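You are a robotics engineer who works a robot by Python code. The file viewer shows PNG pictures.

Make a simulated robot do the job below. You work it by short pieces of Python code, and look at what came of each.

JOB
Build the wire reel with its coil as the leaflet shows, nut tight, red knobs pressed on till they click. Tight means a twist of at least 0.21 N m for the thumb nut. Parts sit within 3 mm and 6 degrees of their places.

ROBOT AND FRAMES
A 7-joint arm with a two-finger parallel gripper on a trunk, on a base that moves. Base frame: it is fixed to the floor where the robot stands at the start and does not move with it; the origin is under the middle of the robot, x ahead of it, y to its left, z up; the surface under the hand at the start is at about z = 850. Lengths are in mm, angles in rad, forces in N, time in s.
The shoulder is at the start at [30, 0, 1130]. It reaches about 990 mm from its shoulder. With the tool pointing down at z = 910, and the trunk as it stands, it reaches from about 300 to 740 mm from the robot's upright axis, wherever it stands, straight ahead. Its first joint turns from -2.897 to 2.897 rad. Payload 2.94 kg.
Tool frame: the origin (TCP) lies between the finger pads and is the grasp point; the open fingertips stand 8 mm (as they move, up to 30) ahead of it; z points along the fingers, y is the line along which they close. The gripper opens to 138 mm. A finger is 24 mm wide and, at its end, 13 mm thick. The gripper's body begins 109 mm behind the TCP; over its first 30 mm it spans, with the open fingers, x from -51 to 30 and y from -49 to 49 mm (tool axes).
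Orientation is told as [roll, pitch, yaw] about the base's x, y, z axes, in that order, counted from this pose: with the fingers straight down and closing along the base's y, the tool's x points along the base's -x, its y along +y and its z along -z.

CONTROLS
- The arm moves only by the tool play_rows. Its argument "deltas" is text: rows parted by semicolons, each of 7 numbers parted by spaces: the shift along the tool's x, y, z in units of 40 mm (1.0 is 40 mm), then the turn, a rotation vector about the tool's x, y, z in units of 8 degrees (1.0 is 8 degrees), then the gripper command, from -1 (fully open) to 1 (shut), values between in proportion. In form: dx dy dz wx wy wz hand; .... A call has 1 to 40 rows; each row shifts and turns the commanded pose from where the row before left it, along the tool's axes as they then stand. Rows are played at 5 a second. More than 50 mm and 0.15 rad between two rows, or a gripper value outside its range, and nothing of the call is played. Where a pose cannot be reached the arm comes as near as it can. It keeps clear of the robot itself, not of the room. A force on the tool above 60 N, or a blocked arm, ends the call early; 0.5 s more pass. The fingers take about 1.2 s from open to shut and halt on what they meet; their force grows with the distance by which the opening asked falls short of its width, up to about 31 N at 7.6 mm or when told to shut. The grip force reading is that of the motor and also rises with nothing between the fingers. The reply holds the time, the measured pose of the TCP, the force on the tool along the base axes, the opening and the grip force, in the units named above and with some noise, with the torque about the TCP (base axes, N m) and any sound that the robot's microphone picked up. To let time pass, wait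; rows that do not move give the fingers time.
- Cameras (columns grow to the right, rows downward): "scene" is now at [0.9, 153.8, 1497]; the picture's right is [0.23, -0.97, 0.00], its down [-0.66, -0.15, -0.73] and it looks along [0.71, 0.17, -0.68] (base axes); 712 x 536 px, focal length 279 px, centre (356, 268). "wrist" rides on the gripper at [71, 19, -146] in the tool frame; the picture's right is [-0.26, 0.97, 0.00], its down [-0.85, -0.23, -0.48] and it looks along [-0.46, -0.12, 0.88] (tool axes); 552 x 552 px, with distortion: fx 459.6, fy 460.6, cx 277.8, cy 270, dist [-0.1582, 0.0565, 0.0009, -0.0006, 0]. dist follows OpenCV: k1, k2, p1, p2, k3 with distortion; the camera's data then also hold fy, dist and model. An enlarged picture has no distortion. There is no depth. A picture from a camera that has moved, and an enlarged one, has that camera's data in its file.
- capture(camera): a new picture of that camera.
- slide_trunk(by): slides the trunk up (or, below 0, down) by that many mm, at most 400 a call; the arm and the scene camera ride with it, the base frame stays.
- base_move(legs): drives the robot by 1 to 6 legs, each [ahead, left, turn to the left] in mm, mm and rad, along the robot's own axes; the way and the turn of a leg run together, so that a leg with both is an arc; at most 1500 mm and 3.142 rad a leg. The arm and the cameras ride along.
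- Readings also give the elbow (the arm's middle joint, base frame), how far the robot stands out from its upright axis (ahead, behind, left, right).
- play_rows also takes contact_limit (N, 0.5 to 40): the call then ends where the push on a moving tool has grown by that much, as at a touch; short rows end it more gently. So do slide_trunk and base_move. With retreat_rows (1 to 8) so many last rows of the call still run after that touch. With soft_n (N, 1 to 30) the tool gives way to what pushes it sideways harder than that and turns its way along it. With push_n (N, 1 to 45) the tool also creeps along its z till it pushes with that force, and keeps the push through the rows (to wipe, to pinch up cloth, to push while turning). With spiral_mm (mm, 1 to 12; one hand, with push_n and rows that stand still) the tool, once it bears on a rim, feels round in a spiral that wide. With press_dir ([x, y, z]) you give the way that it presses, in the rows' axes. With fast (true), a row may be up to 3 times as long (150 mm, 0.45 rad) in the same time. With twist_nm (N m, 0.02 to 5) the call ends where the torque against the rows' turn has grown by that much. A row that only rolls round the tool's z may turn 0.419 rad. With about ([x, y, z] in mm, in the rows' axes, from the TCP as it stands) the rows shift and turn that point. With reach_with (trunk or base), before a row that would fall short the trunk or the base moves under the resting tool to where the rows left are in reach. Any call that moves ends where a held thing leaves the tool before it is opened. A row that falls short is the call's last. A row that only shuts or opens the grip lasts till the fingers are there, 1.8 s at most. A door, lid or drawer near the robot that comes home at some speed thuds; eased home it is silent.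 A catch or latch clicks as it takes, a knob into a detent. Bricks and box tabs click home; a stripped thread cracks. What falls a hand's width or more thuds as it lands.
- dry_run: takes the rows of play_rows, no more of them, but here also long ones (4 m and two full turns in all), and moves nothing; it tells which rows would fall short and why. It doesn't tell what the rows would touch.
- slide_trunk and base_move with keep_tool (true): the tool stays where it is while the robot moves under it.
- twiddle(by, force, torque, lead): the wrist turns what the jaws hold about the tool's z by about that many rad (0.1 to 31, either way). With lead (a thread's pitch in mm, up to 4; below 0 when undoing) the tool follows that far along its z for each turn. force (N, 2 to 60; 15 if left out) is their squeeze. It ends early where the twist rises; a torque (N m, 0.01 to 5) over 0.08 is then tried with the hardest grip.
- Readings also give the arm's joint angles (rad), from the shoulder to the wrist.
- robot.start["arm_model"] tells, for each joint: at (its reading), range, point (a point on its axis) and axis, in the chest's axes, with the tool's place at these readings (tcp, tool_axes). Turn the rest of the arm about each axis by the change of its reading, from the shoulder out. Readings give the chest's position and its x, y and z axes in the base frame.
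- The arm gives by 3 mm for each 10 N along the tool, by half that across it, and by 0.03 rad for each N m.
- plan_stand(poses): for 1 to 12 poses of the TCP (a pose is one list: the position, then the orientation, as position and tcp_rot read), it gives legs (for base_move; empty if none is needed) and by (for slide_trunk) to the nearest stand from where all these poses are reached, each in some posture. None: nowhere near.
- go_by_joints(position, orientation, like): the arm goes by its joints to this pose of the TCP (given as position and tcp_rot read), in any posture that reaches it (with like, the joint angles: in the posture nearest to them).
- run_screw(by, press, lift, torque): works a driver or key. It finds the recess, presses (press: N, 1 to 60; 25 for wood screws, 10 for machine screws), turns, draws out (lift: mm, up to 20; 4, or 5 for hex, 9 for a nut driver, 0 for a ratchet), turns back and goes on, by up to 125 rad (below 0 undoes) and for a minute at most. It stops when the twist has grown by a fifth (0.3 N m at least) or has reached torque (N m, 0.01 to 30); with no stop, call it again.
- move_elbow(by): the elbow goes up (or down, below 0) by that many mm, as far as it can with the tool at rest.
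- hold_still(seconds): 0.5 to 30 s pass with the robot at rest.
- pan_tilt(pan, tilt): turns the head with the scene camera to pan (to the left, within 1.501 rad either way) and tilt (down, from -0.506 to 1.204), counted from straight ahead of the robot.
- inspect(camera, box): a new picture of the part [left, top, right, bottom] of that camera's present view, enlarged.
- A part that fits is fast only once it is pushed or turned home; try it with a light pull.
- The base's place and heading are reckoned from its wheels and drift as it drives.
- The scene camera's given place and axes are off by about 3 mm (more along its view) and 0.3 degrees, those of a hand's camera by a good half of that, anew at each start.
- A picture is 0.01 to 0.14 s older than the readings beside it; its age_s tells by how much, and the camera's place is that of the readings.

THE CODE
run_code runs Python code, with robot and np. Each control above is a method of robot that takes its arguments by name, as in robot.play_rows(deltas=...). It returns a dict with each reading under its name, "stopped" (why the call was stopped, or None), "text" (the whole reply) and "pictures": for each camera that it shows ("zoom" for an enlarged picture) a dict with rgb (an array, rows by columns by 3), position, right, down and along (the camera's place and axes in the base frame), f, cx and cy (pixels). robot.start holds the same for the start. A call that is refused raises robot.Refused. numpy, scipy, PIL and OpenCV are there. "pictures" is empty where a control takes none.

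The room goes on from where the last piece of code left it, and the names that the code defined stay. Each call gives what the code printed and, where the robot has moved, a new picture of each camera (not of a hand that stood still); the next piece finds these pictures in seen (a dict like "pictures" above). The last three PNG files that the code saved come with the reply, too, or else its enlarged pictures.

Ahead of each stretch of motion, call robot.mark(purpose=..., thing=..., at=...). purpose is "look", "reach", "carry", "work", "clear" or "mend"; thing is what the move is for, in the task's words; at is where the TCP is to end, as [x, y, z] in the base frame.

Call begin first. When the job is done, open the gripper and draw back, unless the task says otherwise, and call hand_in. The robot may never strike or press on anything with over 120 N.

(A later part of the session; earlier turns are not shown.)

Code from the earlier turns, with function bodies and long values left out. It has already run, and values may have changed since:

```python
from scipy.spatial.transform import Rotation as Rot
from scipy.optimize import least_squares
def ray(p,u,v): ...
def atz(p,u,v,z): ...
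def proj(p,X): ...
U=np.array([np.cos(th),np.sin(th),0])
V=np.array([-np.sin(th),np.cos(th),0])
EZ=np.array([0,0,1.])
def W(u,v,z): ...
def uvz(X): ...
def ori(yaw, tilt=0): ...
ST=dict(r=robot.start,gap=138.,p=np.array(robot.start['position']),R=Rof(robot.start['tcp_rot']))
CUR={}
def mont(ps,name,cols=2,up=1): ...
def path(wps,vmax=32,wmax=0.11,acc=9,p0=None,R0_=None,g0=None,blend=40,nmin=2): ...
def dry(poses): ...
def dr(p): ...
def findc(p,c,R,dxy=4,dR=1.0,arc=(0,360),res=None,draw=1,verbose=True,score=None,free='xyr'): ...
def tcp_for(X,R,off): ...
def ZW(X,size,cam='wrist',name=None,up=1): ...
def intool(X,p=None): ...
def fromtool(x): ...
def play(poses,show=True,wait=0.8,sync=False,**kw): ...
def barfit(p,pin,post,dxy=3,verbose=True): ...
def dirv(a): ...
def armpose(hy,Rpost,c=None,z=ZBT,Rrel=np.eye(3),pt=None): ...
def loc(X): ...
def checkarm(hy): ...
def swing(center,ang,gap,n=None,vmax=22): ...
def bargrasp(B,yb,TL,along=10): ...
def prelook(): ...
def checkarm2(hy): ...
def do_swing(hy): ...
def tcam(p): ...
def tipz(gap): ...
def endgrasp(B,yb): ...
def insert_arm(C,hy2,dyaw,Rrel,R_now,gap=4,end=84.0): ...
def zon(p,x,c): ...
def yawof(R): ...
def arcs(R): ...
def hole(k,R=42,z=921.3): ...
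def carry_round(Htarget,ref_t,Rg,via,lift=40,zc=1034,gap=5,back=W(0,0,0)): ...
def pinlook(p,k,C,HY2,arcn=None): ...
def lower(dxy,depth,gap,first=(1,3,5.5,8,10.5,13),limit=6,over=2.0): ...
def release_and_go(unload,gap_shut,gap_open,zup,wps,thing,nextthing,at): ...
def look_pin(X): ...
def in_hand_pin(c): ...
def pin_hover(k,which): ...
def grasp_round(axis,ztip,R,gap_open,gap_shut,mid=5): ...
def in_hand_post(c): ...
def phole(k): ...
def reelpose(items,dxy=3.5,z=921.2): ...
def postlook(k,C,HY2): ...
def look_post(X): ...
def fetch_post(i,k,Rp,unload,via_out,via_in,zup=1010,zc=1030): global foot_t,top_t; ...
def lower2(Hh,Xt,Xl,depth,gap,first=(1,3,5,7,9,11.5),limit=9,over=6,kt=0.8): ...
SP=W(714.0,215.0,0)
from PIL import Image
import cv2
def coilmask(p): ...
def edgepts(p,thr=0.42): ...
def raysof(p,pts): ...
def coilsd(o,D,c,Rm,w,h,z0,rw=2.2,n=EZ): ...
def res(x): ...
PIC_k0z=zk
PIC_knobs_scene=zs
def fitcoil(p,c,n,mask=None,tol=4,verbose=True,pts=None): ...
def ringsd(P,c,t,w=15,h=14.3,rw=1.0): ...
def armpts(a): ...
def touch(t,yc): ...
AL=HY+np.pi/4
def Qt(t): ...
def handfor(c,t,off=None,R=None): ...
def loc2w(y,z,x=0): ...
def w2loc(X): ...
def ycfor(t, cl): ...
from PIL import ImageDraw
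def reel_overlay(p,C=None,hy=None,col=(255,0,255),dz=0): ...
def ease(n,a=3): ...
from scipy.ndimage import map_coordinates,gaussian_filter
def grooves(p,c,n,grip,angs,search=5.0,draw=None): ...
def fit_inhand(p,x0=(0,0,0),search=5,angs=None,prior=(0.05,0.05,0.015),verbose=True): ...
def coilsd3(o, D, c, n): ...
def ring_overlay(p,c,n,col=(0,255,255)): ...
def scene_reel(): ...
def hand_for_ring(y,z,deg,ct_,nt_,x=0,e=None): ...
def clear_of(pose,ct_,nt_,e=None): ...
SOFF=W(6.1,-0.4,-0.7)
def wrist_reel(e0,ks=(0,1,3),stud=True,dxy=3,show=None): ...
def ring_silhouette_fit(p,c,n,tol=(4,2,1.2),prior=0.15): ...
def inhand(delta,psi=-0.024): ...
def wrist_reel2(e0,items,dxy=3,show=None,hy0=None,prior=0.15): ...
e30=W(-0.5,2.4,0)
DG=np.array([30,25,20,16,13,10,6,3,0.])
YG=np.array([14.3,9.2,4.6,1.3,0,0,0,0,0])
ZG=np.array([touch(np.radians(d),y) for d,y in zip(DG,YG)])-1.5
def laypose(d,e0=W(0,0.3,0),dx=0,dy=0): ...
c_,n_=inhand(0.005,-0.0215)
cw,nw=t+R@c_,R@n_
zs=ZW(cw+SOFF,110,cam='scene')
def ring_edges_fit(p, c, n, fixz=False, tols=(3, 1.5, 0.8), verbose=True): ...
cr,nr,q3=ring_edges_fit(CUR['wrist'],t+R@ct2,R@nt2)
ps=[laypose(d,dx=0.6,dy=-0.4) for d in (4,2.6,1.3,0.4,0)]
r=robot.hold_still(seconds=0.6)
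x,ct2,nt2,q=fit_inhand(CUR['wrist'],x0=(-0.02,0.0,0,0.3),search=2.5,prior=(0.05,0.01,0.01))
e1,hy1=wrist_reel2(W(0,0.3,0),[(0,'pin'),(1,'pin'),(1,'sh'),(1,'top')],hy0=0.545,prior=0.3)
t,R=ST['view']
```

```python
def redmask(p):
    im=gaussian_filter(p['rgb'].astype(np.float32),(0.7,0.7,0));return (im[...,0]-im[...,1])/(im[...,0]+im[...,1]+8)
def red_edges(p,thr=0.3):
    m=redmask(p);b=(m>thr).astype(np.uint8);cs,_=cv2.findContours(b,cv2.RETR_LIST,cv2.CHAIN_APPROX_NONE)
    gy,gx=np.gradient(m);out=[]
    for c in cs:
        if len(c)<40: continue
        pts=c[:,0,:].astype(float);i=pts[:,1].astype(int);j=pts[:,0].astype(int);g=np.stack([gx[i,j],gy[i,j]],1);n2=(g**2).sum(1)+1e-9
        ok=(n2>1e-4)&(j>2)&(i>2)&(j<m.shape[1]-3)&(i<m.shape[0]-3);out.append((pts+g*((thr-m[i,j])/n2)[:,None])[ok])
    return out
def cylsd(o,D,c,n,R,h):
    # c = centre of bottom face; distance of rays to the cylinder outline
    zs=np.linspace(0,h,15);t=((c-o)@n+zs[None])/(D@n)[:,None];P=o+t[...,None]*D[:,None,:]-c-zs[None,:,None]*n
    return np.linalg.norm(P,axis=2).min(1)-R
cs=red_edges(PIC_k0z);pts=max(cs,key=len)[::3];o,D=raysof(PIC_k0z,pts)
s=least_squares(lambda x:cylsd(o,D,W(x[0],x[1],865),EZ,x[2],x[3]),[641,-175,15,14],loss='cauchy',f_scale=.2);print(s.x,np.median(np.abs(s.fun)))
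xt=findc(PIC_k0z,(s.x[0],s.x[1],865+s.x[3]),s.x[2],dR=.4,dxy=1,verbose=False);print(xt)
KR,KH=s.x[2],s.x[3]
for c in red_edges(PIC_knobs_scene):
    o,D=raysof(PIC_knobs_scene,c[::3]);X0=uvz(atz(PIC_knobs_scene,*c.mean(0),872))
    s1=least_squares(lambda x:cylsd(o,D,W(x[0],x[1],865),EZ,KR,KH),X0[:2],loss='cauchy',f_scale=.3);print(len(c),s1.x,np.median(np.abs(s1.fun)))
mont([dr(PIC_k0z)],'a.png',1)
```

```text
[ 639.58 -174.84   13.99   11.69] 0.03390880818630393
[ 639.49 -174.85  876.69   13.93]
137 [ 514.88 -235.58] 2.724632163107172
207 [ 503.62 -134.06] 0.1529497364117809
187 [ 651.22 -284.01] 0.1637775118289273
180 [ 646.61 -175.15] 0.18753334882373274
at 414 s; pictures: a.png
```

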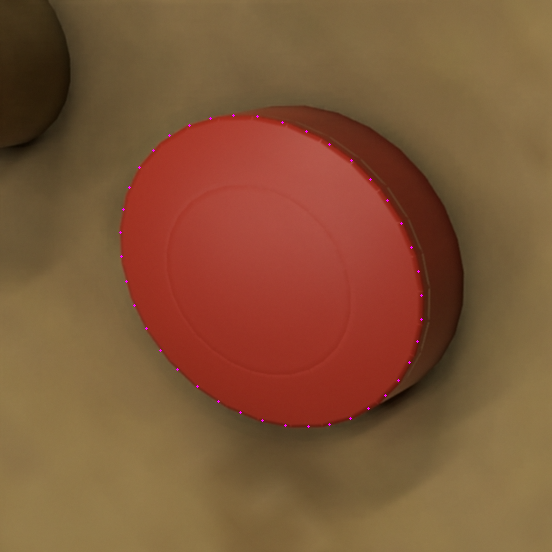

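```python
KNOBS=[W(639.6,-174.8,865),W(644.2,-283.7,865),W(496.6,-133.8,865),W(503,-243,865)]
p0=ST['p']+EZ*1.5;R_=ST['R']
mid=W(712,225,1035)
robot.mark(purpose='clear',thing='wire coil',at=mid.tolist())
play([(p0,R_,12),(p0,R_,26)],wait=0,show=False)
Rk=ori(-0.1,0.18)
ps=path([(p0+EZ*72-dirv(AL-np.pi/2)*8,R_,28),(mid,Rk,34)],vmax=30,acc=8,blend=18);assert 'every' in dry(ps)
r=play(ps)
PIC_over=CUR['wrist']
mont([ZW(SP+SOFF+EZ*925,110,cam='scene')],'a.png',1)
```

```text
9 every row is in reach
t 417.4 meas [ 713.35  224.26 1036.03] err [ 1.35 -0.74  1.03] [0.002, -0.0007, -0.005] F [-0.15  0.24  0.1 ] T [-0.02 -0.    0.  ] gap 33.1 gf 0.0 q7 0.778 stop None []
at 417 s; pictures: scene, wrist, a.png
```

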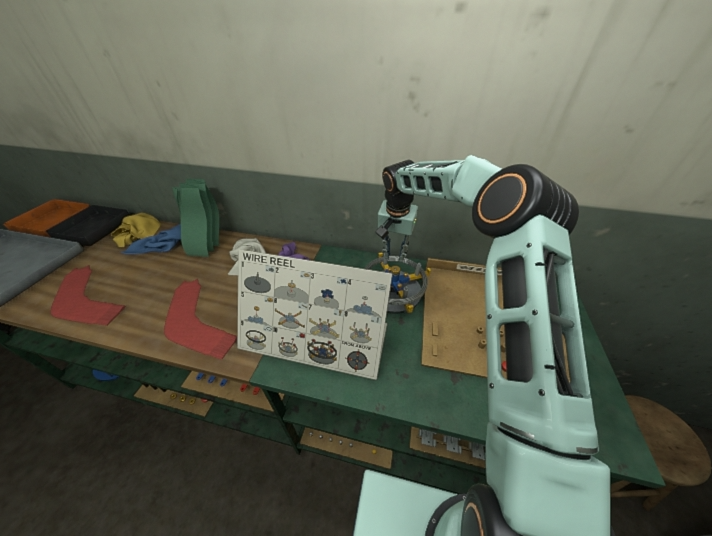

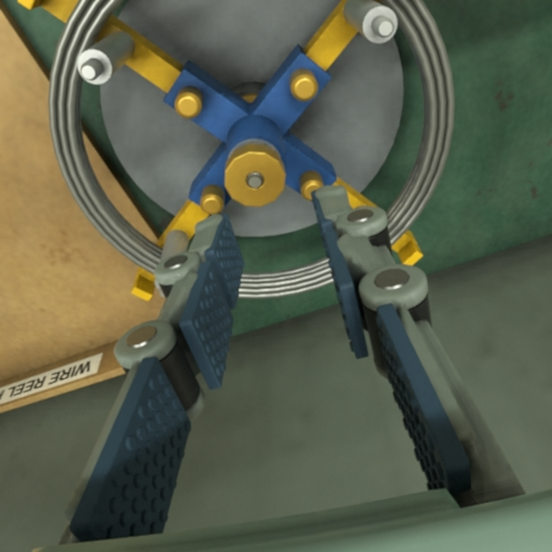

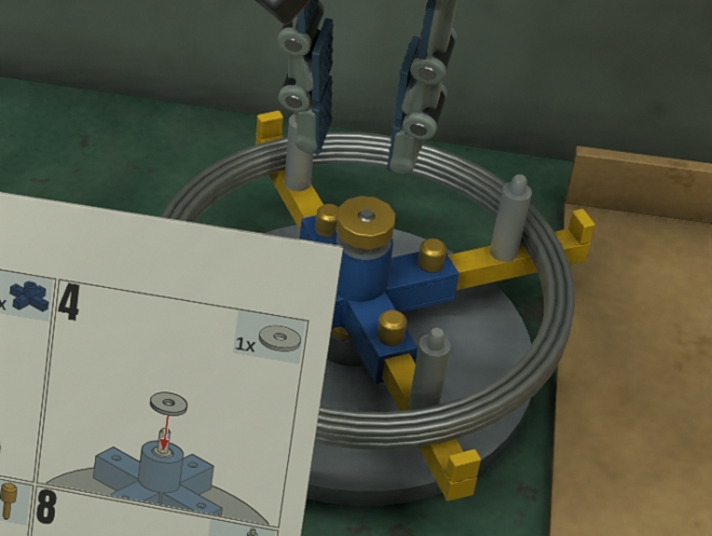

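```python
def ring_groove_fit(p,c,angs=np.arange(0,360,3),verbose=True,zprior=0.3):
    x=np.r_[c,0,0];N=lambda x:Rot.from_rotvec([x[3],x[4],0]).as_matrix()@EZ
    for s_ in(3.2,1.8,1.1):
        G_=grooves(p,x[:3],N(x),x[:3]+U*100,angs,s_);o,D=raysof(p,G_[:,1:3])
        def res(x):
            n=N(x);cc=x[:3]+n*5.6;P=o+D*(((cc-o)@n)/(D@n))[:,None];return np.r_[np.linalg.norm(P-cc,axis=1)-105.15,(x[2]-c[2])*zprior,x[3:]*200]
        s=least_squares(res,x,loss='cauchy',f_scale=.4,x_scale=[1,1,1,.01,.01]);x=s.x
    if verbose: print('ring',np.round(uvz(x[:3]),2),np.round(uvz(N(x)),3),len(G_),np.round(np.median(np.abs(s.fun)),2))
    q=ring_overlay(p,x[:3],N(x));im=Image.fromarray(q['rgb']);d=ImageDraw.Draw(im)
    for g in G_: d.ellipse((g[1]-1,g[2]-1,g[1]+1,g[2]+1),fill=(255,0,255))
    q['rgb']=np.array(im);return x[:3],N(x),q
e1,hy1=wrist_reel2(W(0,0,0),[(0,'stud'),(1,'pin'),(2,'pin'),(3,'pin'),(1,'sh'),(2,'sh'),(1,'top'),(2,'top')],hy0=0.535,prior=0.3,dxy=4)
cr,nr,q=ring_groove_fit(CUR['wrist'],SP+EZ*923.5)
zd=ZW(SP+EZ*880,420);xd=findc(zd,uvz(SP+EZ*869.5),100,dR=.6,dxy=3,verbose=False,res=0.3);print('disc',xd)
print('ring - reel',uvz(cr+e1-SP))
mont([q,dr(zd)],'a.png',2)
```

```text
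0 stud [ 1.  -0.7  0. ] 2.95
1 pin [ 1.9 -0.8  0. ] 4.85
2 pin [ 0.8 -0.3  0. ] 4.85
3 pin [-0.2 -0.9  0. ] 4.71
1 sh [ 2.1 -1.9  0. ] 7.43
2 sh [1.3 0.  0. ] 7.45
1 top [ 2.1 -2.1  0. ] 2.78
2 top [1.5 0.1 0. ] 2.79
e [ 2.03 -1.58 -2.64] hy 0.5446 [ 0.5  0.   0.7  0.1  0.1 -0.5 -0.2 -0.5 -0.3  0.1 -0.2  0.1 -0.5  0.3 -0.1  0.3  0.7 -0.3 -0.8]
ring [713.32 215.34 922.13] [0.01 0.   1.  ] 70 0.05
disc [713.03 214.96 869.5   99.66]
ring - reel [  1.35  -1.25 919.49]
at 417 s; pictures: a.png
```

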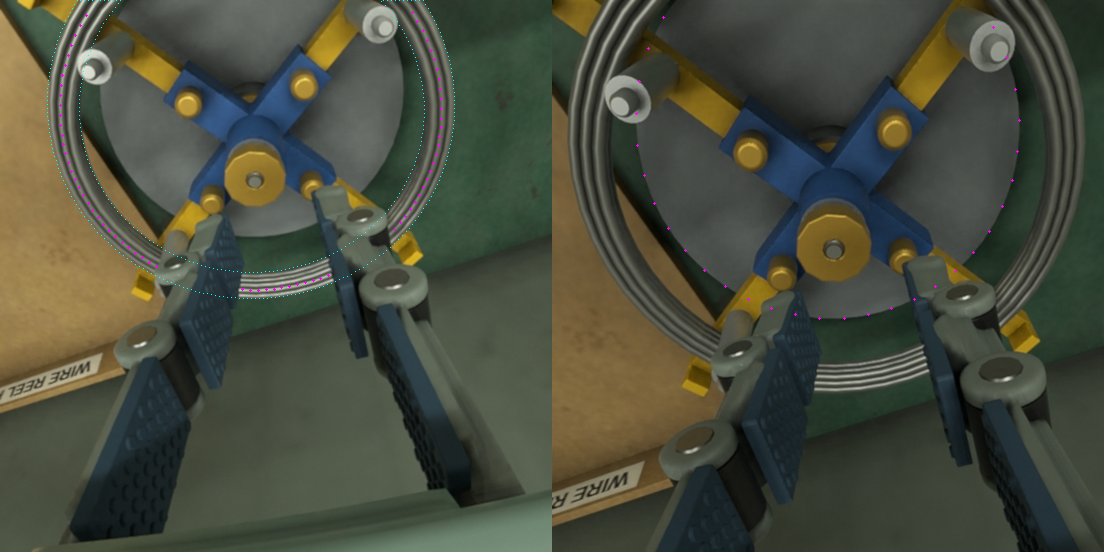

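```python
SP=W(713.5,215.2,0);HY=0.545
def knob_hover_pose(K,R): return tcp_for(K+EZ*6,R,[0.45,-0.95,24.3+30])
def fit_knob(p,c,n=EZ,free='xy',tols=(3,1.2,0.5),verbose=True):
    pts=np.concatenate(red_edges(p))[::2];o,D=raysof(p,pts);x=np.zeros(5)
    def pose(x): return c+x[0]*U+x[1]*V+(x[2]*EZ if 'z' in free else 0),(Rot.from_rotvec([x[3],x[4],0]).as_matrix()@n if 't' in free else n)
    for tol in tols:
        d=cylsd(o,D,*pose(x),KR,KH);ok=np.abs(d)<tol
        s=least_squares(lambda x:np.r_[cylsd(o,D[ok],*pose(x),KR,KH),x[:2]*.01,x[2]*.3,x[3:]*20],x,loss='cauchy',f_scale=.15,x_scale=[1,1,1,.02,.02]);x=s.x
    cc,nn=pose(x)
    if verbose: print('knob',np.round(uvz(cc),2),np.round(uvz(nn),3),ok.sum(),len(ok),'res %.2f'%np.median(np.abs(s.fun)))
    q=dict(p);im=Image.fromarray(p['rgb'].copy());d=ImageDraw.Draw(im)
    e1=np.cross(nn,V);e1/=np.linalg.norm(e1);e2=np.cross(nn,e1)
    for z in(0,KH):
        for a,b in proj(p,[cc+nn*z+KR*(np.cos(a)*e1+np.sin(a)*e2) for a in np.linspace(0,6.28,70)]): d.ellipse((a-.7,b-.7,a+.7,b+.7),fill=(0,255,255))
    q['rgb']=np.array(im);return cc,nn,q
Rk=ori(0.0,0.24);hov=knob_hover_pose(KNOBS[0],Rk)
robot.mark(purpose='reach',thing='red knob',at=tcp_for(KNOBS[0]+EZ*4,Rk,[0.45,-0.95,24.3]).tolist())
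ps=path([(W(680,60,1022),ori(-0.05,0.21),38),(hov+W(0,25,45),Rk,40),(hov,Rk,40)],vmax=34,acc=8,blend=25);assert 'every' in dry(ps)
r=play(ps)
K,_,q=fit_knob(ZW(KNOBS[0]+EZ*6,150),KNOBS[0]);mont([q],'a.png',1)
```

```text
17 every row is in reach
t 421.1 meas [ 624.72 -174.4   923.91] err [-2.41 -0.55  0.06] [-0.0028, 0.0049, -0.0024] F [ 0.95 -0.34 -0.8 ] T [-0.01  0.    0.01] gap 39.3 gf 0.0 q7 0.185 stop None []
knob [ 638.3 -174.1  865. ] [0. 0. 1.] 316 339 res 0.04
at 421 s; pictures: scene, wrist, a.png
```

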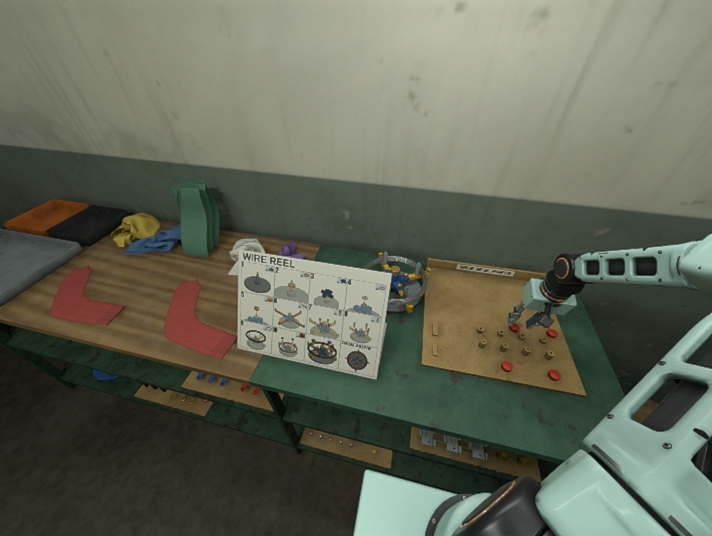

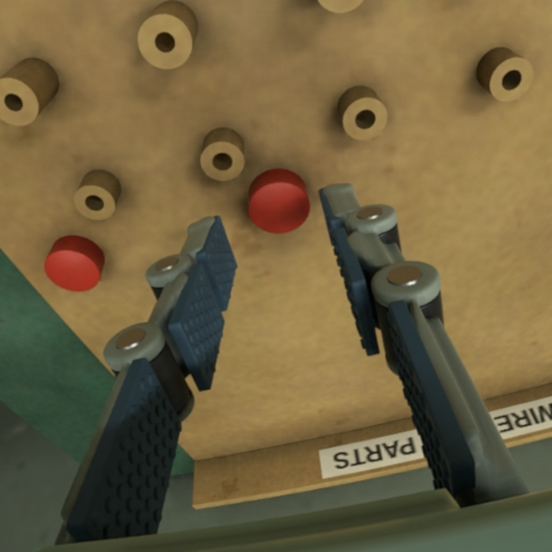

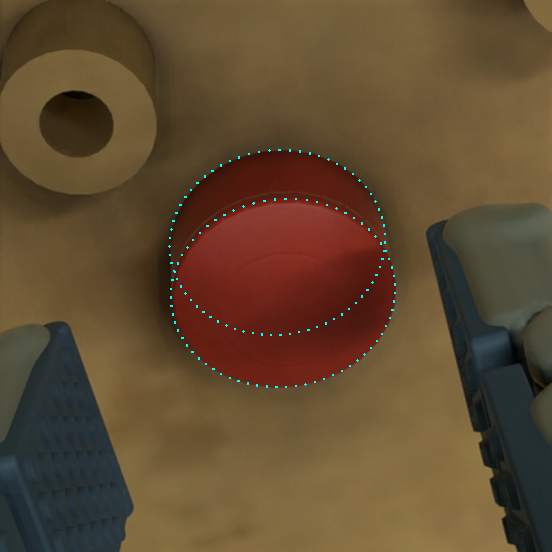

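```python
K,_,q=fit_knob(ZW(KNOBS[0]+EZ*6,150),K,free='xyz')
def grab_knob(K,R,zb=865.0):
    global knob_t,knob_n
    r=grasp_round(K,zb+1.0,R,38,14,mid=4.5)
    kc,kn,q=fit_knob(ZW(K+EZ*6,150),K*[1,1,0]+EZ*zb,free='xyz');knob_t=intool(kc);knob_n=ST['view'][1].T@EZ
    print('in tool',knob_t,knob_n);return r,q
print(uvz(K))
r,q=grab_knob(K,Rk,K[2]*0.7+865*0.3);mont([q],'a.png',1)
```

```text
knob [ 638.53 -174.13  864.65] [0. 0. 1.] 316 342 res 0.04
[ 638.53 -174.13  864.65]
t 423.2 meas [ 634.42 -172.88  892.35] err [0.13 0.3  0.03] [0.0003, -0.0034, -0.0028] F [ 0.13 -0.19  0.24] T [-0.01  0.    0.02] gap 27.6 gf 31.0 q7 0.201 stop None []
knob [ 637.86 -174.03  864.97] [0. 0. 1.] 324 508 res 0.04
in tool [ 3.1  -0.94 27.41] [-0.24  0.   -0.97]
at 423 s; pictures: scene, wrist, a.png
```

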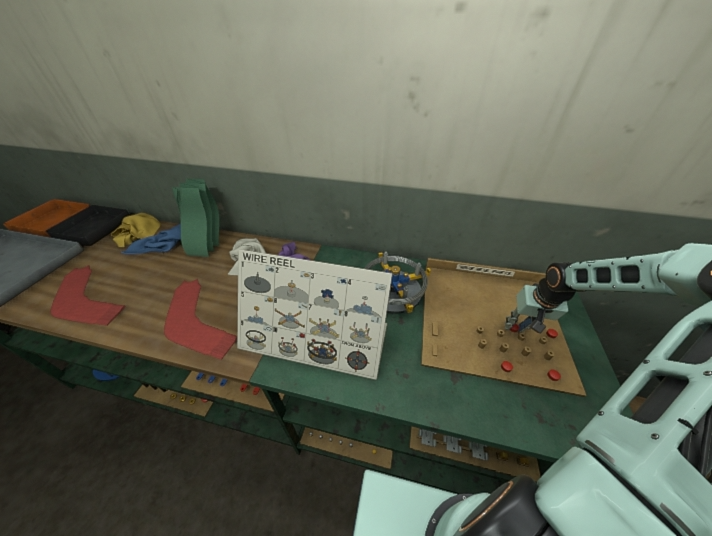

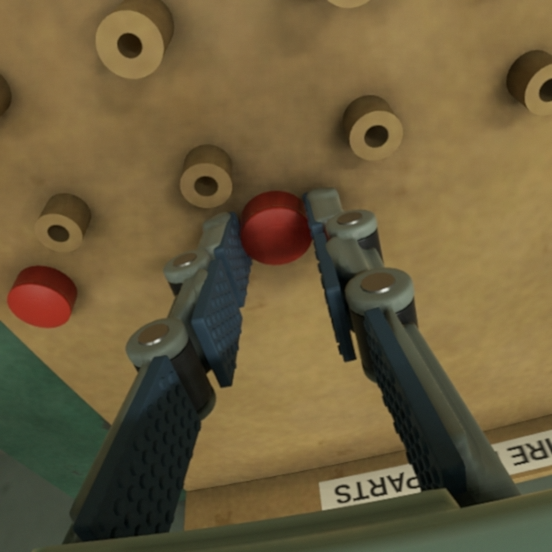

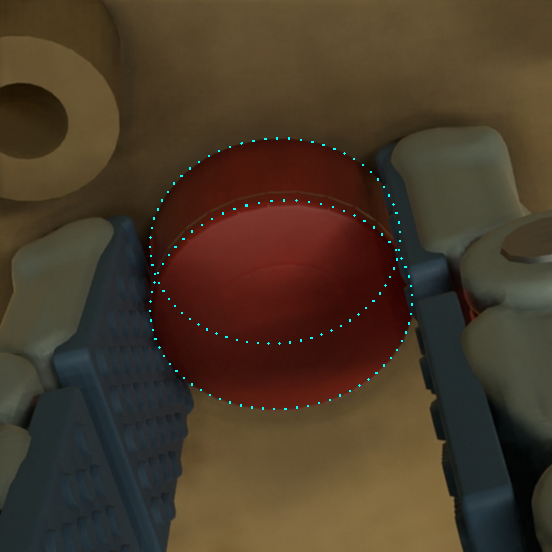

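```python
def post_top(k): return SP*[1,1,0]+dirv(HY+k*np.pi/2)*86.6+EZ*970.0
def carry_knob(k,Rp,h,via):
    p0=ST['p'].copy();g=tcp_for(post_top(k)+EZ*h,Rp,knob_t)
    robot.mark(purpose='carry',thing='red knob',at=(g-EZ*(h+9)).tolist())
    ps=path([(p0+EZ*45,ST['R'],14)]+via+[(g+EZ*10-dirv(yawof(Rp)+1.2)*14,Rp,14),(g,Rp,14)],vmax=34,wmax=.13,acc=7,blend=22);assert 'every' in dry(ps)
    return play(ps)
def knob_look(k,dxy=4):
    X=post_top(k);p=ZW(X+EZ*8,130);near,far=arcs(ST['R'])
    xs=findc(p,uvz(X-EZ*9),7.47,dR=.08,dxy=dxy,arc=(near[0]-30,near[1]+30),verbose=False)
    try: xt=findc(p,(xs[0],xs[1],X[2]),2.8,dR=.1,dxy=1.2,verbose=False)
    except Exception as e: xt=np.r_[xs[:2],X[2],0]
    p2=dr(p);kc,kn,q=fit_knob(p,fromtool(knob_t),ST['view'][1]@knob_n,free='xyzt');q2=q
    print('shoulder',xs,'top',xt,'knob moved',intool(kc)-knob_t)
    return W(*xs[:3]),W(*xt[:3]),kc,kn,[p2,q2]
Rp=ori(0.30,0.24)
r=carry_knob(0,Rp,27,[(W(690,-20,1020),ori(0.12,0.24),14)])
Xs,Xt,kc,kn,qs=knob_look(0);print('stud-knob',uvz(Xt-kc),uvz(Xs-kc));mont(qs,'a.png',2)
```

```text
20 every row is in reach
t 427.8 meas [ 783.17  260.72 1025.96] err [-0.77  0.76  1.6 ] [0.0019, -0.003, -0.0005] F [-0.39 -0.31  0.4 ] T [0. 0. 0.] gap 27.6 gf 31.4 q7 0.25 stop None []
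knob [787.97 260.46 996.75] [-0.02 -0.01  1.  ] 255 377 res 0.04
shoulder [788.69 258.72 961.     7.48] top [788.78 258.8  970.     2.78] knob moved [-0.44 -0.07  0.86]
stud-knob [  0.81  -1.66 -26.75] [  0.72  -1.74 -35.75]
at 428 s; pictures: scene, wrist, a.png
```

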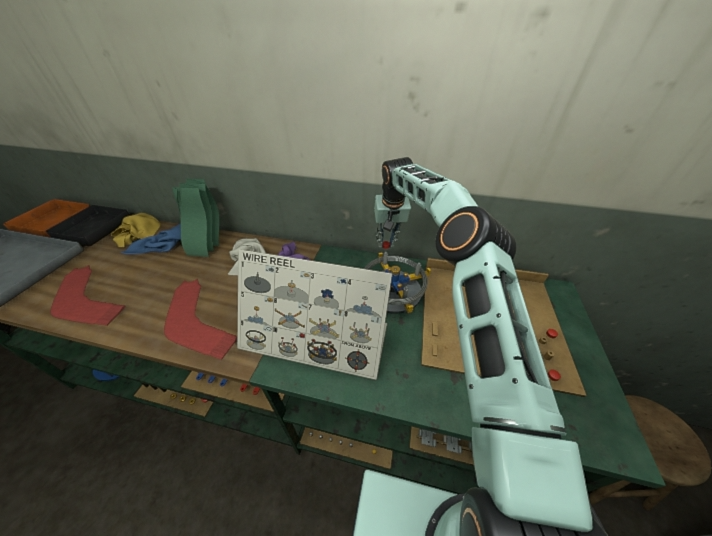

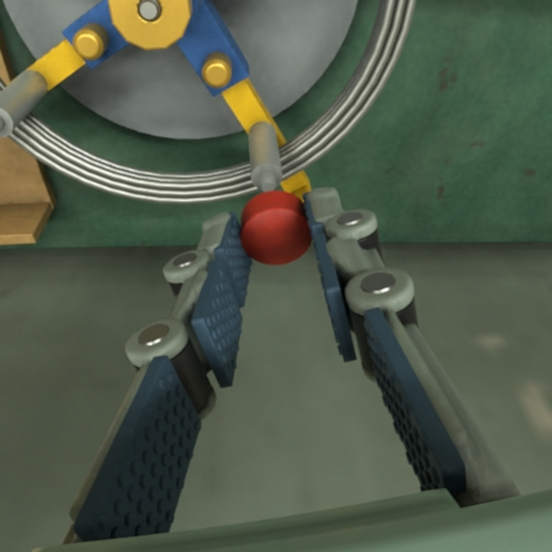

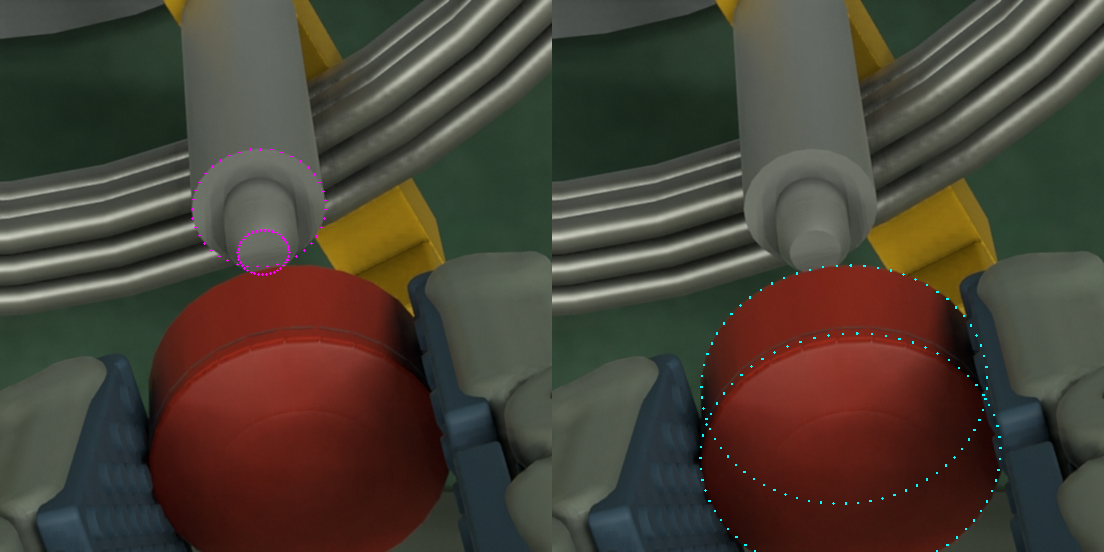

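```python
cr,nr,q=ring_groove_fit(CUR['wrist'],SP+EZ*922.5,zprior=0.05)
zz=ZW(SP+EZ*971.1,92);xs=findc(zz,uvz(SP+EZ*971.1),2.96,dR=.1,dxy=3,verbose=False);print('stud',xs,'R post',np.linalg.norm((Xt-W(*xs[:3]))[:2]))
p=ZW(post_top(0)-EZ*25,130);near,far=arcs(ST['R'])
xb=findc(p,(uvz(Xs)[0]-.7,uvz(Xs)[1]-.5,916),7.47,dR=.05,dxy=2,arc=(near[0]+5,near[1]-5),free='xy',verbose=False);print('post base',xb,'R',np.linalg.norm((W(*xb[:3])-cr)[:2]))
kb=fromtool(knob_t);print('knob',uvz(kb))
zs=ZW(post_top(0)+SOFF+EZ*12,47,cam='scene')
ks,_,q2=fit_knob(zs,kb+SOFF);xs2=findc(zs,uvz(Xs+SOFF),7.47,dR=.1,dxy=3,verbose=False,res=.15);print('scene knob',uvz(ks),'shoulder',xs2,'diff',xs2[:3]-uvz(ks),'wrist diff',uvz(Xs-kb))
o1,d1=ray(zs,*proj(zs,Xs+SOFF));o2,d2=ray(CUR['wrist'],*proj(CUR['wrist'],Xs));print(uvz(d1/-d1[2]),uvz(d2/-d2[2]))
mont([q,dr(p),dr(zs)],'a.png',3)
```

```text
ring [712.61 213.56 922.25] [ 0. -0.  1.] 44 0.05
stud [713.73 213.88 971.1    2.95] R post 87.46721333897935
post base [787.69 258.15 916.     7.42] R 87.3174251583483
knob [787.35 260.34 997.48]
knob [794.64 261.5  996.78] [0. 0. 1.] 127 181 res 0.15
scene knob [794.64 261.5  996.78] shoulder [795.69 259.4  960.3    7.45] diff [  1.05  -2.1  -36.48] wrist diff [  1.35  -1.62 -36.48]
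[ 1.2   0.12 -1.  ] [ 0.58  0.06 -1.  ]
at 428 s; pictures: none, as the robot has not moved
```

```python
d=W(1.2,-1.7,0);g=ST['p']+d;R_=ST['R'];zstart=ST['p'][2];GAP0=36.6
robot.mark(purpose='carry',thing='red knob',at=(g-EZ*GAP0).tolist())
r=play([(g-EZ*z,R_,14) for z in (2,6,11,16,21,25,28,31,34,37,40)],contact_limit=6)
print('knob bottom above shoulder',GAP0-(zstart-ST['meas'][0][2]),r['text'][-300:])
mont([ZW(post_top(0)-EZ*8,130),ZW(post_top(0)+SOFF-EZ*10,47,cam='scene')],'a.png',2)
```

```text
t 430.3 meas [785.4  259.31 988.28] err [0.49 0.82 3.44] [0.0024, -0.0047, -0.0025] F [-0.31  0.39  4.  ] T [0.01 0.04 0.03] gap 27.6 gf 30.9 q7 0.257 stop None ['heard: snap']
knob bottom above shoulder 0.04314163300168872 16]
trunk travel left (down, up): [-450.0, 4.0]
robot x, y, heading: [27.6, 35.7, 0.254]
stands out: [779.0, 283.0, 283.0, 283.0]
chest position: [26.1, 34.9, 1228.8]
chest axes: [[0.9667, 0.2559, 0.0006], [-0.2559, 0.9667, 0.0002], [-0.0005, -0.0003, 1.0]]
head pan, tilt: [0.229, 0.747]
heard: snap
at 430 s; pictures: scene, wrist, a.png
```

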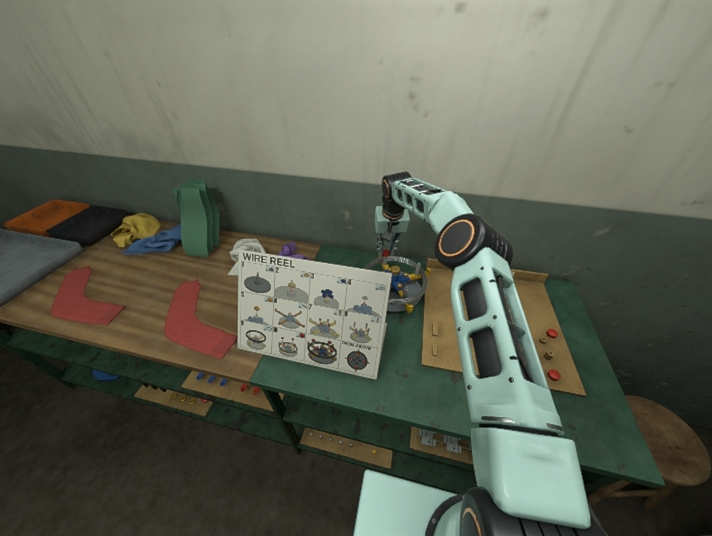

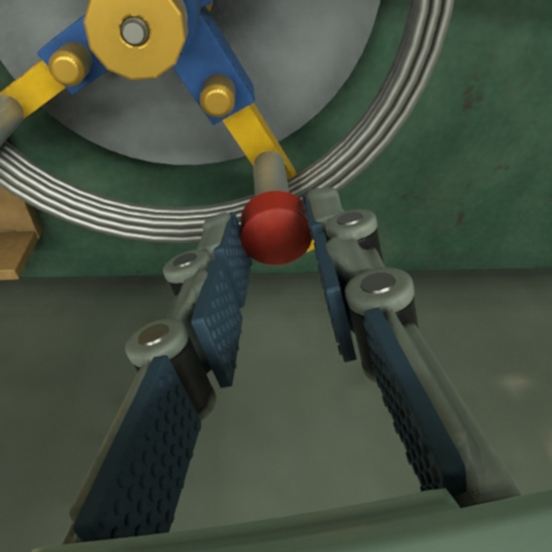

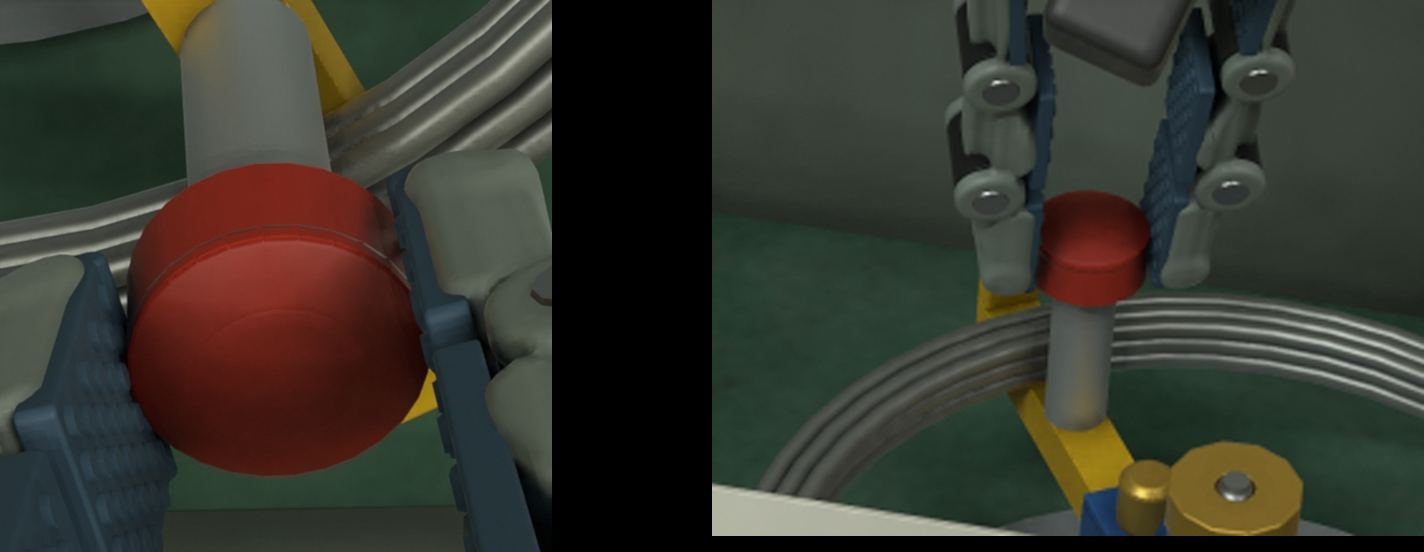

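```python
def post_len(k):
    # visible length from the post's base to the knob's underside, from the wrist picture
    p=ZW(post_top(k)-EZ*22,140);near,far=arcs(ST['R']);kb=fromtool(knob_t);c=uvz(kb)
    best=None
    xb=findc(p,(c[0]-.5*np.cos(HY+k*np.pi/2),c[1]-.5*np.sin(HY+k*np.pi/2),c[2]-45),7.47,dR=.05,dxy=3,arc=(near[0]+10,near[1]-10),free='xy',verbose=False)
    print('base rel knob',np.round(xb[:3]-c,2));return dr(p)
q1=post_len(0)
p0=ST['p'].copy();R_=ST['R'];zn=p0[2]+2.8   # neutral
robot.mark(purpose='work',thing='red knob',at=p0.tolist())
r=play([(p0-EZ*z,R_,14) for z in (1.5,3)],wait=0.2)
r=play([(p0+EZ*z,R_,14) for z in (0,3,5,6.5)],contact_limit=14,wait=0.4)
q2=post_len(0)
mont([q1,q2],'a.png',2);mont([ZW(post_top(0)+SOFF-EZ*20,47,cam='scene')],'b.png',1)
```

```text
base rel knob [ -0.42  -0.19 -45.  ]
t 431.0 meas [784.91 258.89 988.5 ] err [0.   0.4  6.66] [0.0041, -0.0079, -0.0021] F [0.12 0.9  9.1 ] T [0.02 0.01 0.02] gap 27.6 gf 31.1 q7 0.258 stop None []
t 432.2 meas [785.05 257.96 990.75] err [ 0.15 -0.52 -0.59] [0.0004, 0.0009, -0.0013] F [ 0.92 -0.44 -0.9 ] T [ 0.02 -0.03 -0.01] gap 27.6 gf 31.0 q7 0.248 stop None []
base rel knob [ -0.6   -0.24 -45.  ]
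at 432 s; pictures: scene, wrist, a.png, b.png
```

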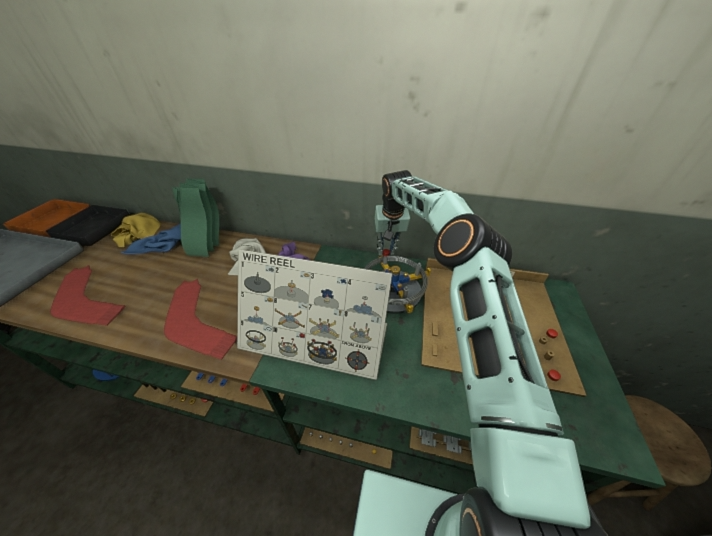

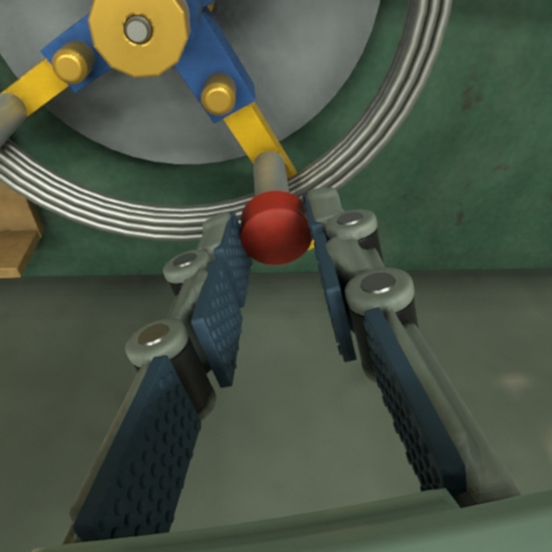

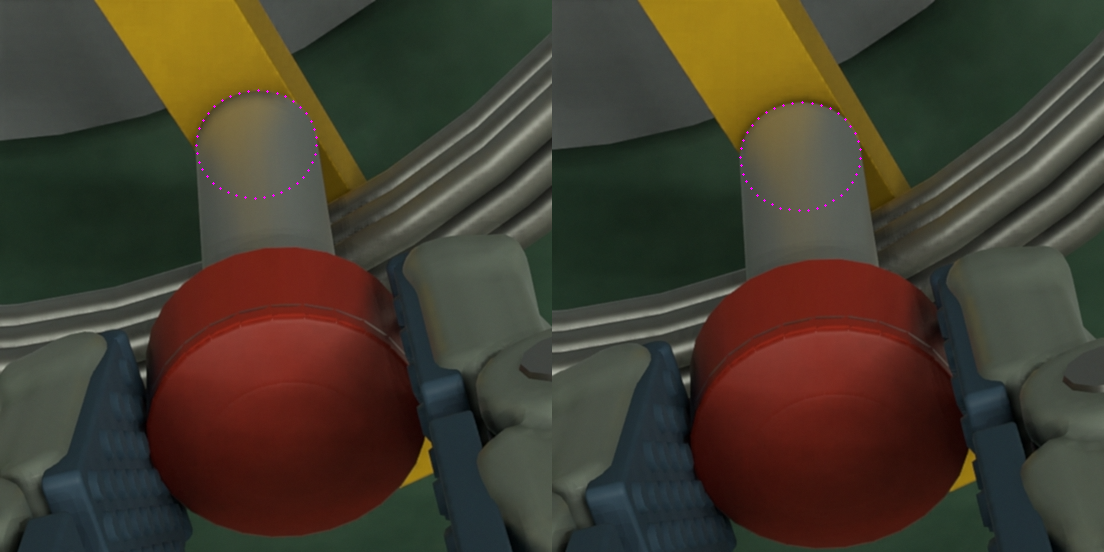

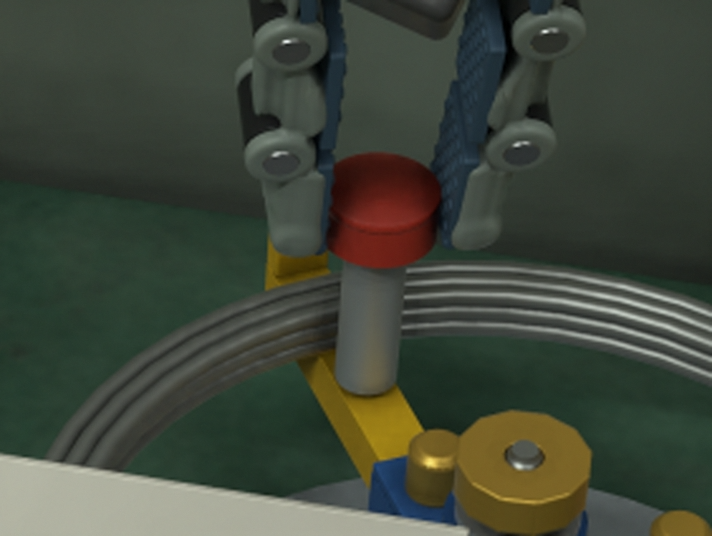

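```python
def seat_and_go(pseat,K,Rk,via,zup=1022,unload=2.2):
    R_=ST['R'];pq=pseat+EZ*unload
    robot.mark(purpose='work',thing='red knob',at=pseat.tolist())
    play([((ST['p']+pseat)/2,R_,14),(pseat,R_,14),(pseat,R_,14)],wait=0,show=True)
    robot.mark(purpose='clear',thing='red knob',at=(pq*[1,1,0]+EZ*zup).tolist())
    play([(pq,R_,27),(pq,R_,39)],wait=0,show=False)
    hov=knob_hover_pose(K,Rk)
    robot.mark(purpose='reach',thing='red knob',at=tcp_for(K+EZ*4,Rk,[0.45,-0.95,24.3]).tolist())
    ps=path([(pq*[1,1,0]+EZ*zup,R_,40)]+via+[(hov+W(0,25,45),Rk,40),(hov,Rk,40)],vmax=34,wmax=.13,acc=8,blend=18);assert 'every' in dry(ps)
    r=play(ps)
    return fit_knob(ZW(K+EZ*6,150),K,free='xyz',tols=(6,3,1.2,.5))
Rk=ori(-0.15,0.10)
K,_,q=seat_and_go(p0,KNOBS[1],Rk,[(W(735,110,1035),ori(0.15,0.19),40),(W(680,-110,1000),ori(-0.05,0.13),40)],zup=1030)
mont([q,ZW(SP+SOFF+EZ*935,80,cam='scene')],'a.png',2)
```

```text
t 432.9 meas [784.78 258.3  987.46] err [-0.13 -0.18  2.62] [-0.0005, -0.0028, -0.0011] F [0.34 0.95 3.4 ] T [ 0.03 -0.03  0.02] gap 27.6 gf 31.0 q7 0.255 stop None []
23 every row is in reach
t 438.7 meas [ 640.32 -281.65  925.75] err [0.9  0.36 0.68] [-0.0023, 0.002, 0.0013] F [-0.32 -0.44  0.1 ] T [-0.02 -0.    0.03] gap 39.7 gf 0.0 q7 0.01 stop None []
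knob [ 642.57 -283.12  864.4 ] [0. 0. 1.] 305 319 res 0.04
at 439 s; pictures: scene, wrist, a.png
```

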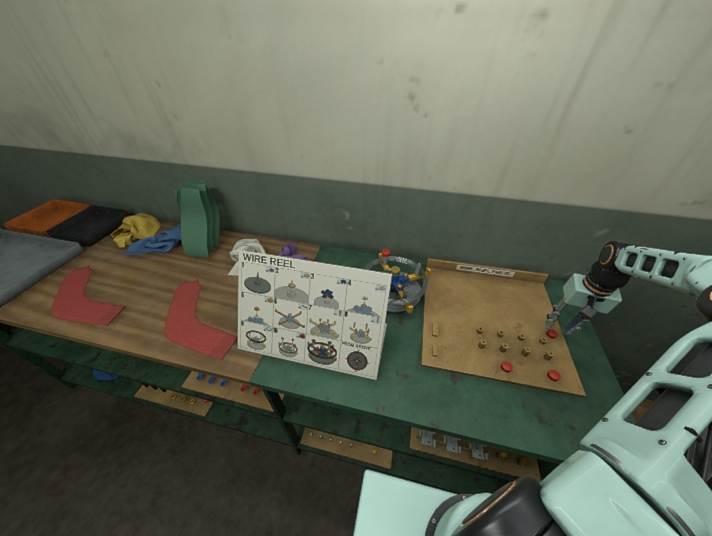

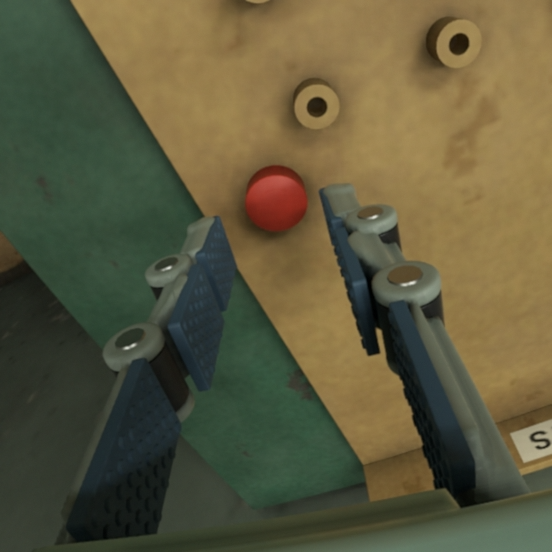

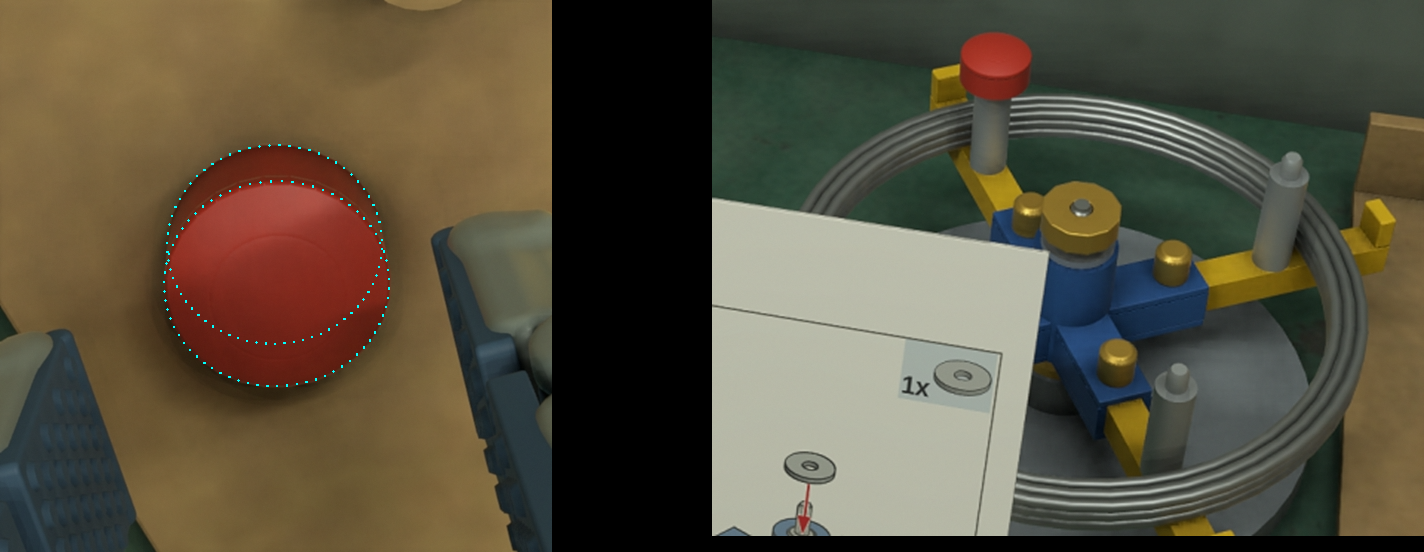

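```python
r,q=grab_knob(K,Rk,K[2]*0.7+865*0.3);assert 26<r['finger_gap']<29
Rp=ori(0.12,0.10)
r=carry_knob(3,Rp,33,[(W(700,-70,1005),ori(0.0,0.10),14)])
Xs,Xt,kc,kn,qs=knob_look(3);kb=fromtool(knob_t);print('stud-knob',uvz(Xt-kb),uvz(Xs-kb))
cr,nr,q=ring_groove_fit(CUR['wrist'],SP+EZ*922.5,zprior=0.1)
mont(qs,'a.png',2)
```

```text
t 440.7 meas [ 641.23 -281.86  892.39] err [0.02 0.09 1.39] [-0.0016, 0.0002, 0.0008] F [-0.04  0.5  -0.36] T [0.01 0.03 0.01] gap 26.8 gf 30.7 q7 0.01 stop None []
knob [ 643.33 -283.23  865.18] [0. 0. 1.] 330 443 res 0.04
in tool [ 0.34 -0.96 26.33] [-0.1 -0.  -1. ]
19 every row is in reach
t 445.0 meas [ 755.62  142.91 1030.41] err [-0.39  1.08  1.17] [0.0008, 0.0002, 0.0068] F [ 0.44  0.1  -0.5 ] T [0.01 0.01 0.01] gap 26.8 gf 30.5 q7 0.304 stop None []
knob [ 758.66  141.46 1002.94] [-0.04  0.    1.  ] 247 375 res 0.05
shoulder [760.05 140.69 961.     7.52] top [760.09 140.55 970.     2.77] knob moved [-0.34 -0.07  0.45]
stud-knob [  1.81  -0.93 -33.35] [  1.77  -0.79 -42.35]
ring [714.23 215.14 922.38] [ 0. -0.  1.] 36 0.04
at 445 s; pictures: scene, wrist, a.png
```

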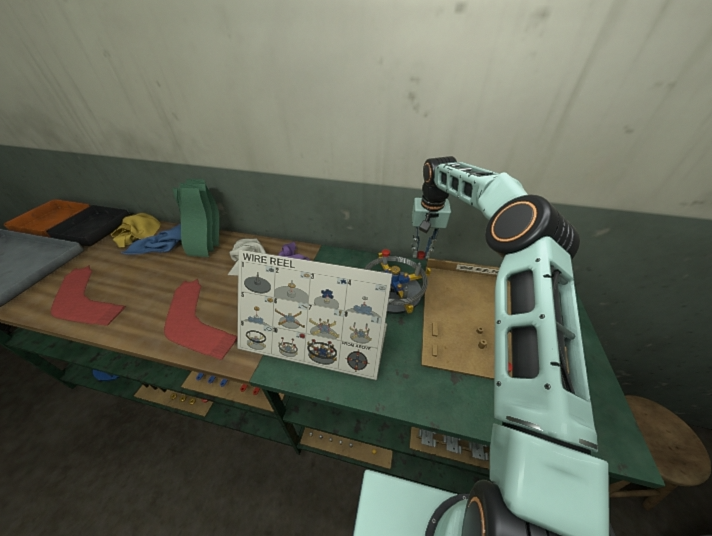

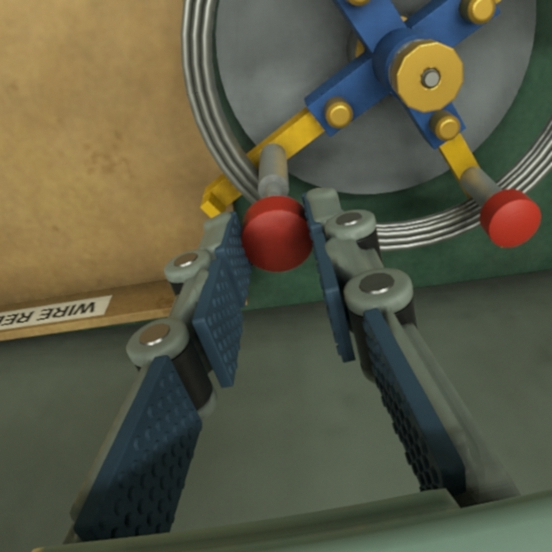

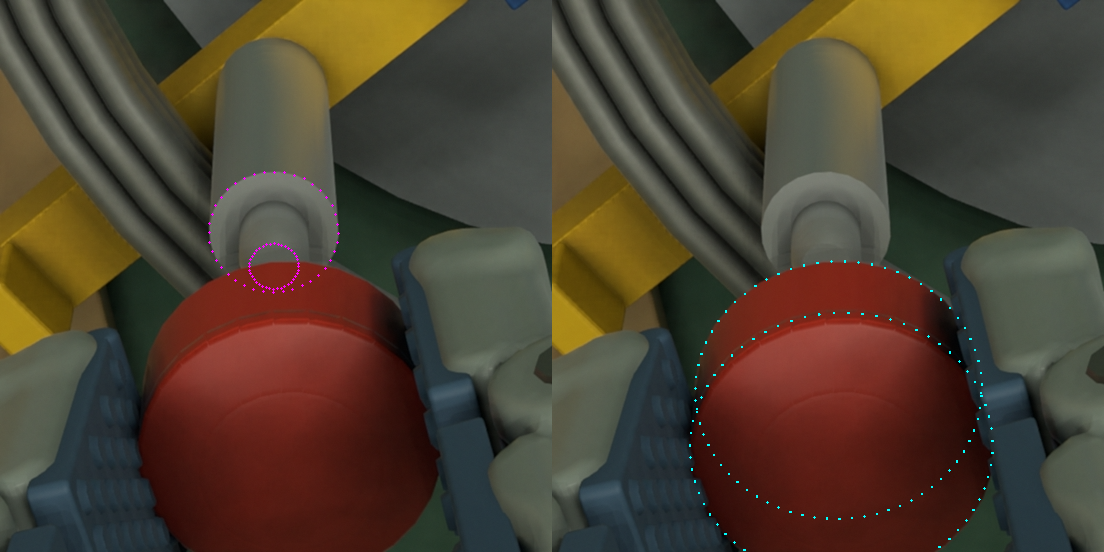

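```python
def press_knob(k,d,gap0):
    g=ST['p']+d*[1,1,0];R_=ST['R'];zs0=ST['p'][2]
    robot.mark(purpose='work',thing='red knob',at=(g-EZ*gap0).tolist())
    zs=[2,6]+list(np.linspace(6,gap0-11.5,max(2,int(np.ceil((gap0-17.5)/5))+1))[1:])+[gap0-8.5,gap0-5.5,gap0-2.5,gap0+.5,gap0+3.5,gap0+6]
    r=play([(g-EZ*z,R_,14) for z in zs],contact_limit=10,wait=0.4)
    left=gap0-(zs0-ST['meas'][0][2]);print('knob bottom above shoulder',left);return r,g-EZ*gap0,left
def pull_knob(k,pn):
    R_=ST['R'];q1=post_len(k)
    robot.mark(purpose='work',thing='red knob',at=(pn+EZ*3).tolist())
    r=play([(pn+EZ*z,R_,14) for z in (-3,0,2,3.2)],contact_limit=16,wait=0.4);q2=post_len(k)
    mont([q1,q2],'a.png',2)
r,pn,left=press_knob(3,W(1.6,-0.85,0),42.35)
if 'snap' in r['text'] or 'click' in r['text']: pull_knob(3,pn)
```

```text
t 447.8 meas [756.6  141.09 986.98] err [-0.89 -0.21  5.75] [0.0044, -0.0027, 0.0031] F [-1.04  0.37  7.7 ] T [0.04 0.04 0.  ] gap 26.8 gf 31.4 q7 0.311 stop None ['heard: snap']
knob bottom above shoulder -0.25224668758200863
base rel knob [ -0.42   0.24 -45.  ]
t 448.9 meas [756.48 141.72 989.79] err [-1.01  0.42 -0.65] [0.0003, -0.0003, 0.003] F [-0.34 -0.53 -1.1 ] T [-0.    0.02  0.  ] gap 26.8 gf 30.3 q7 0.309 stop None []
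base rel knob [ -0.49   0.08 -45.  ]
at 449 s; pictures: scene, wrist, a.png
```

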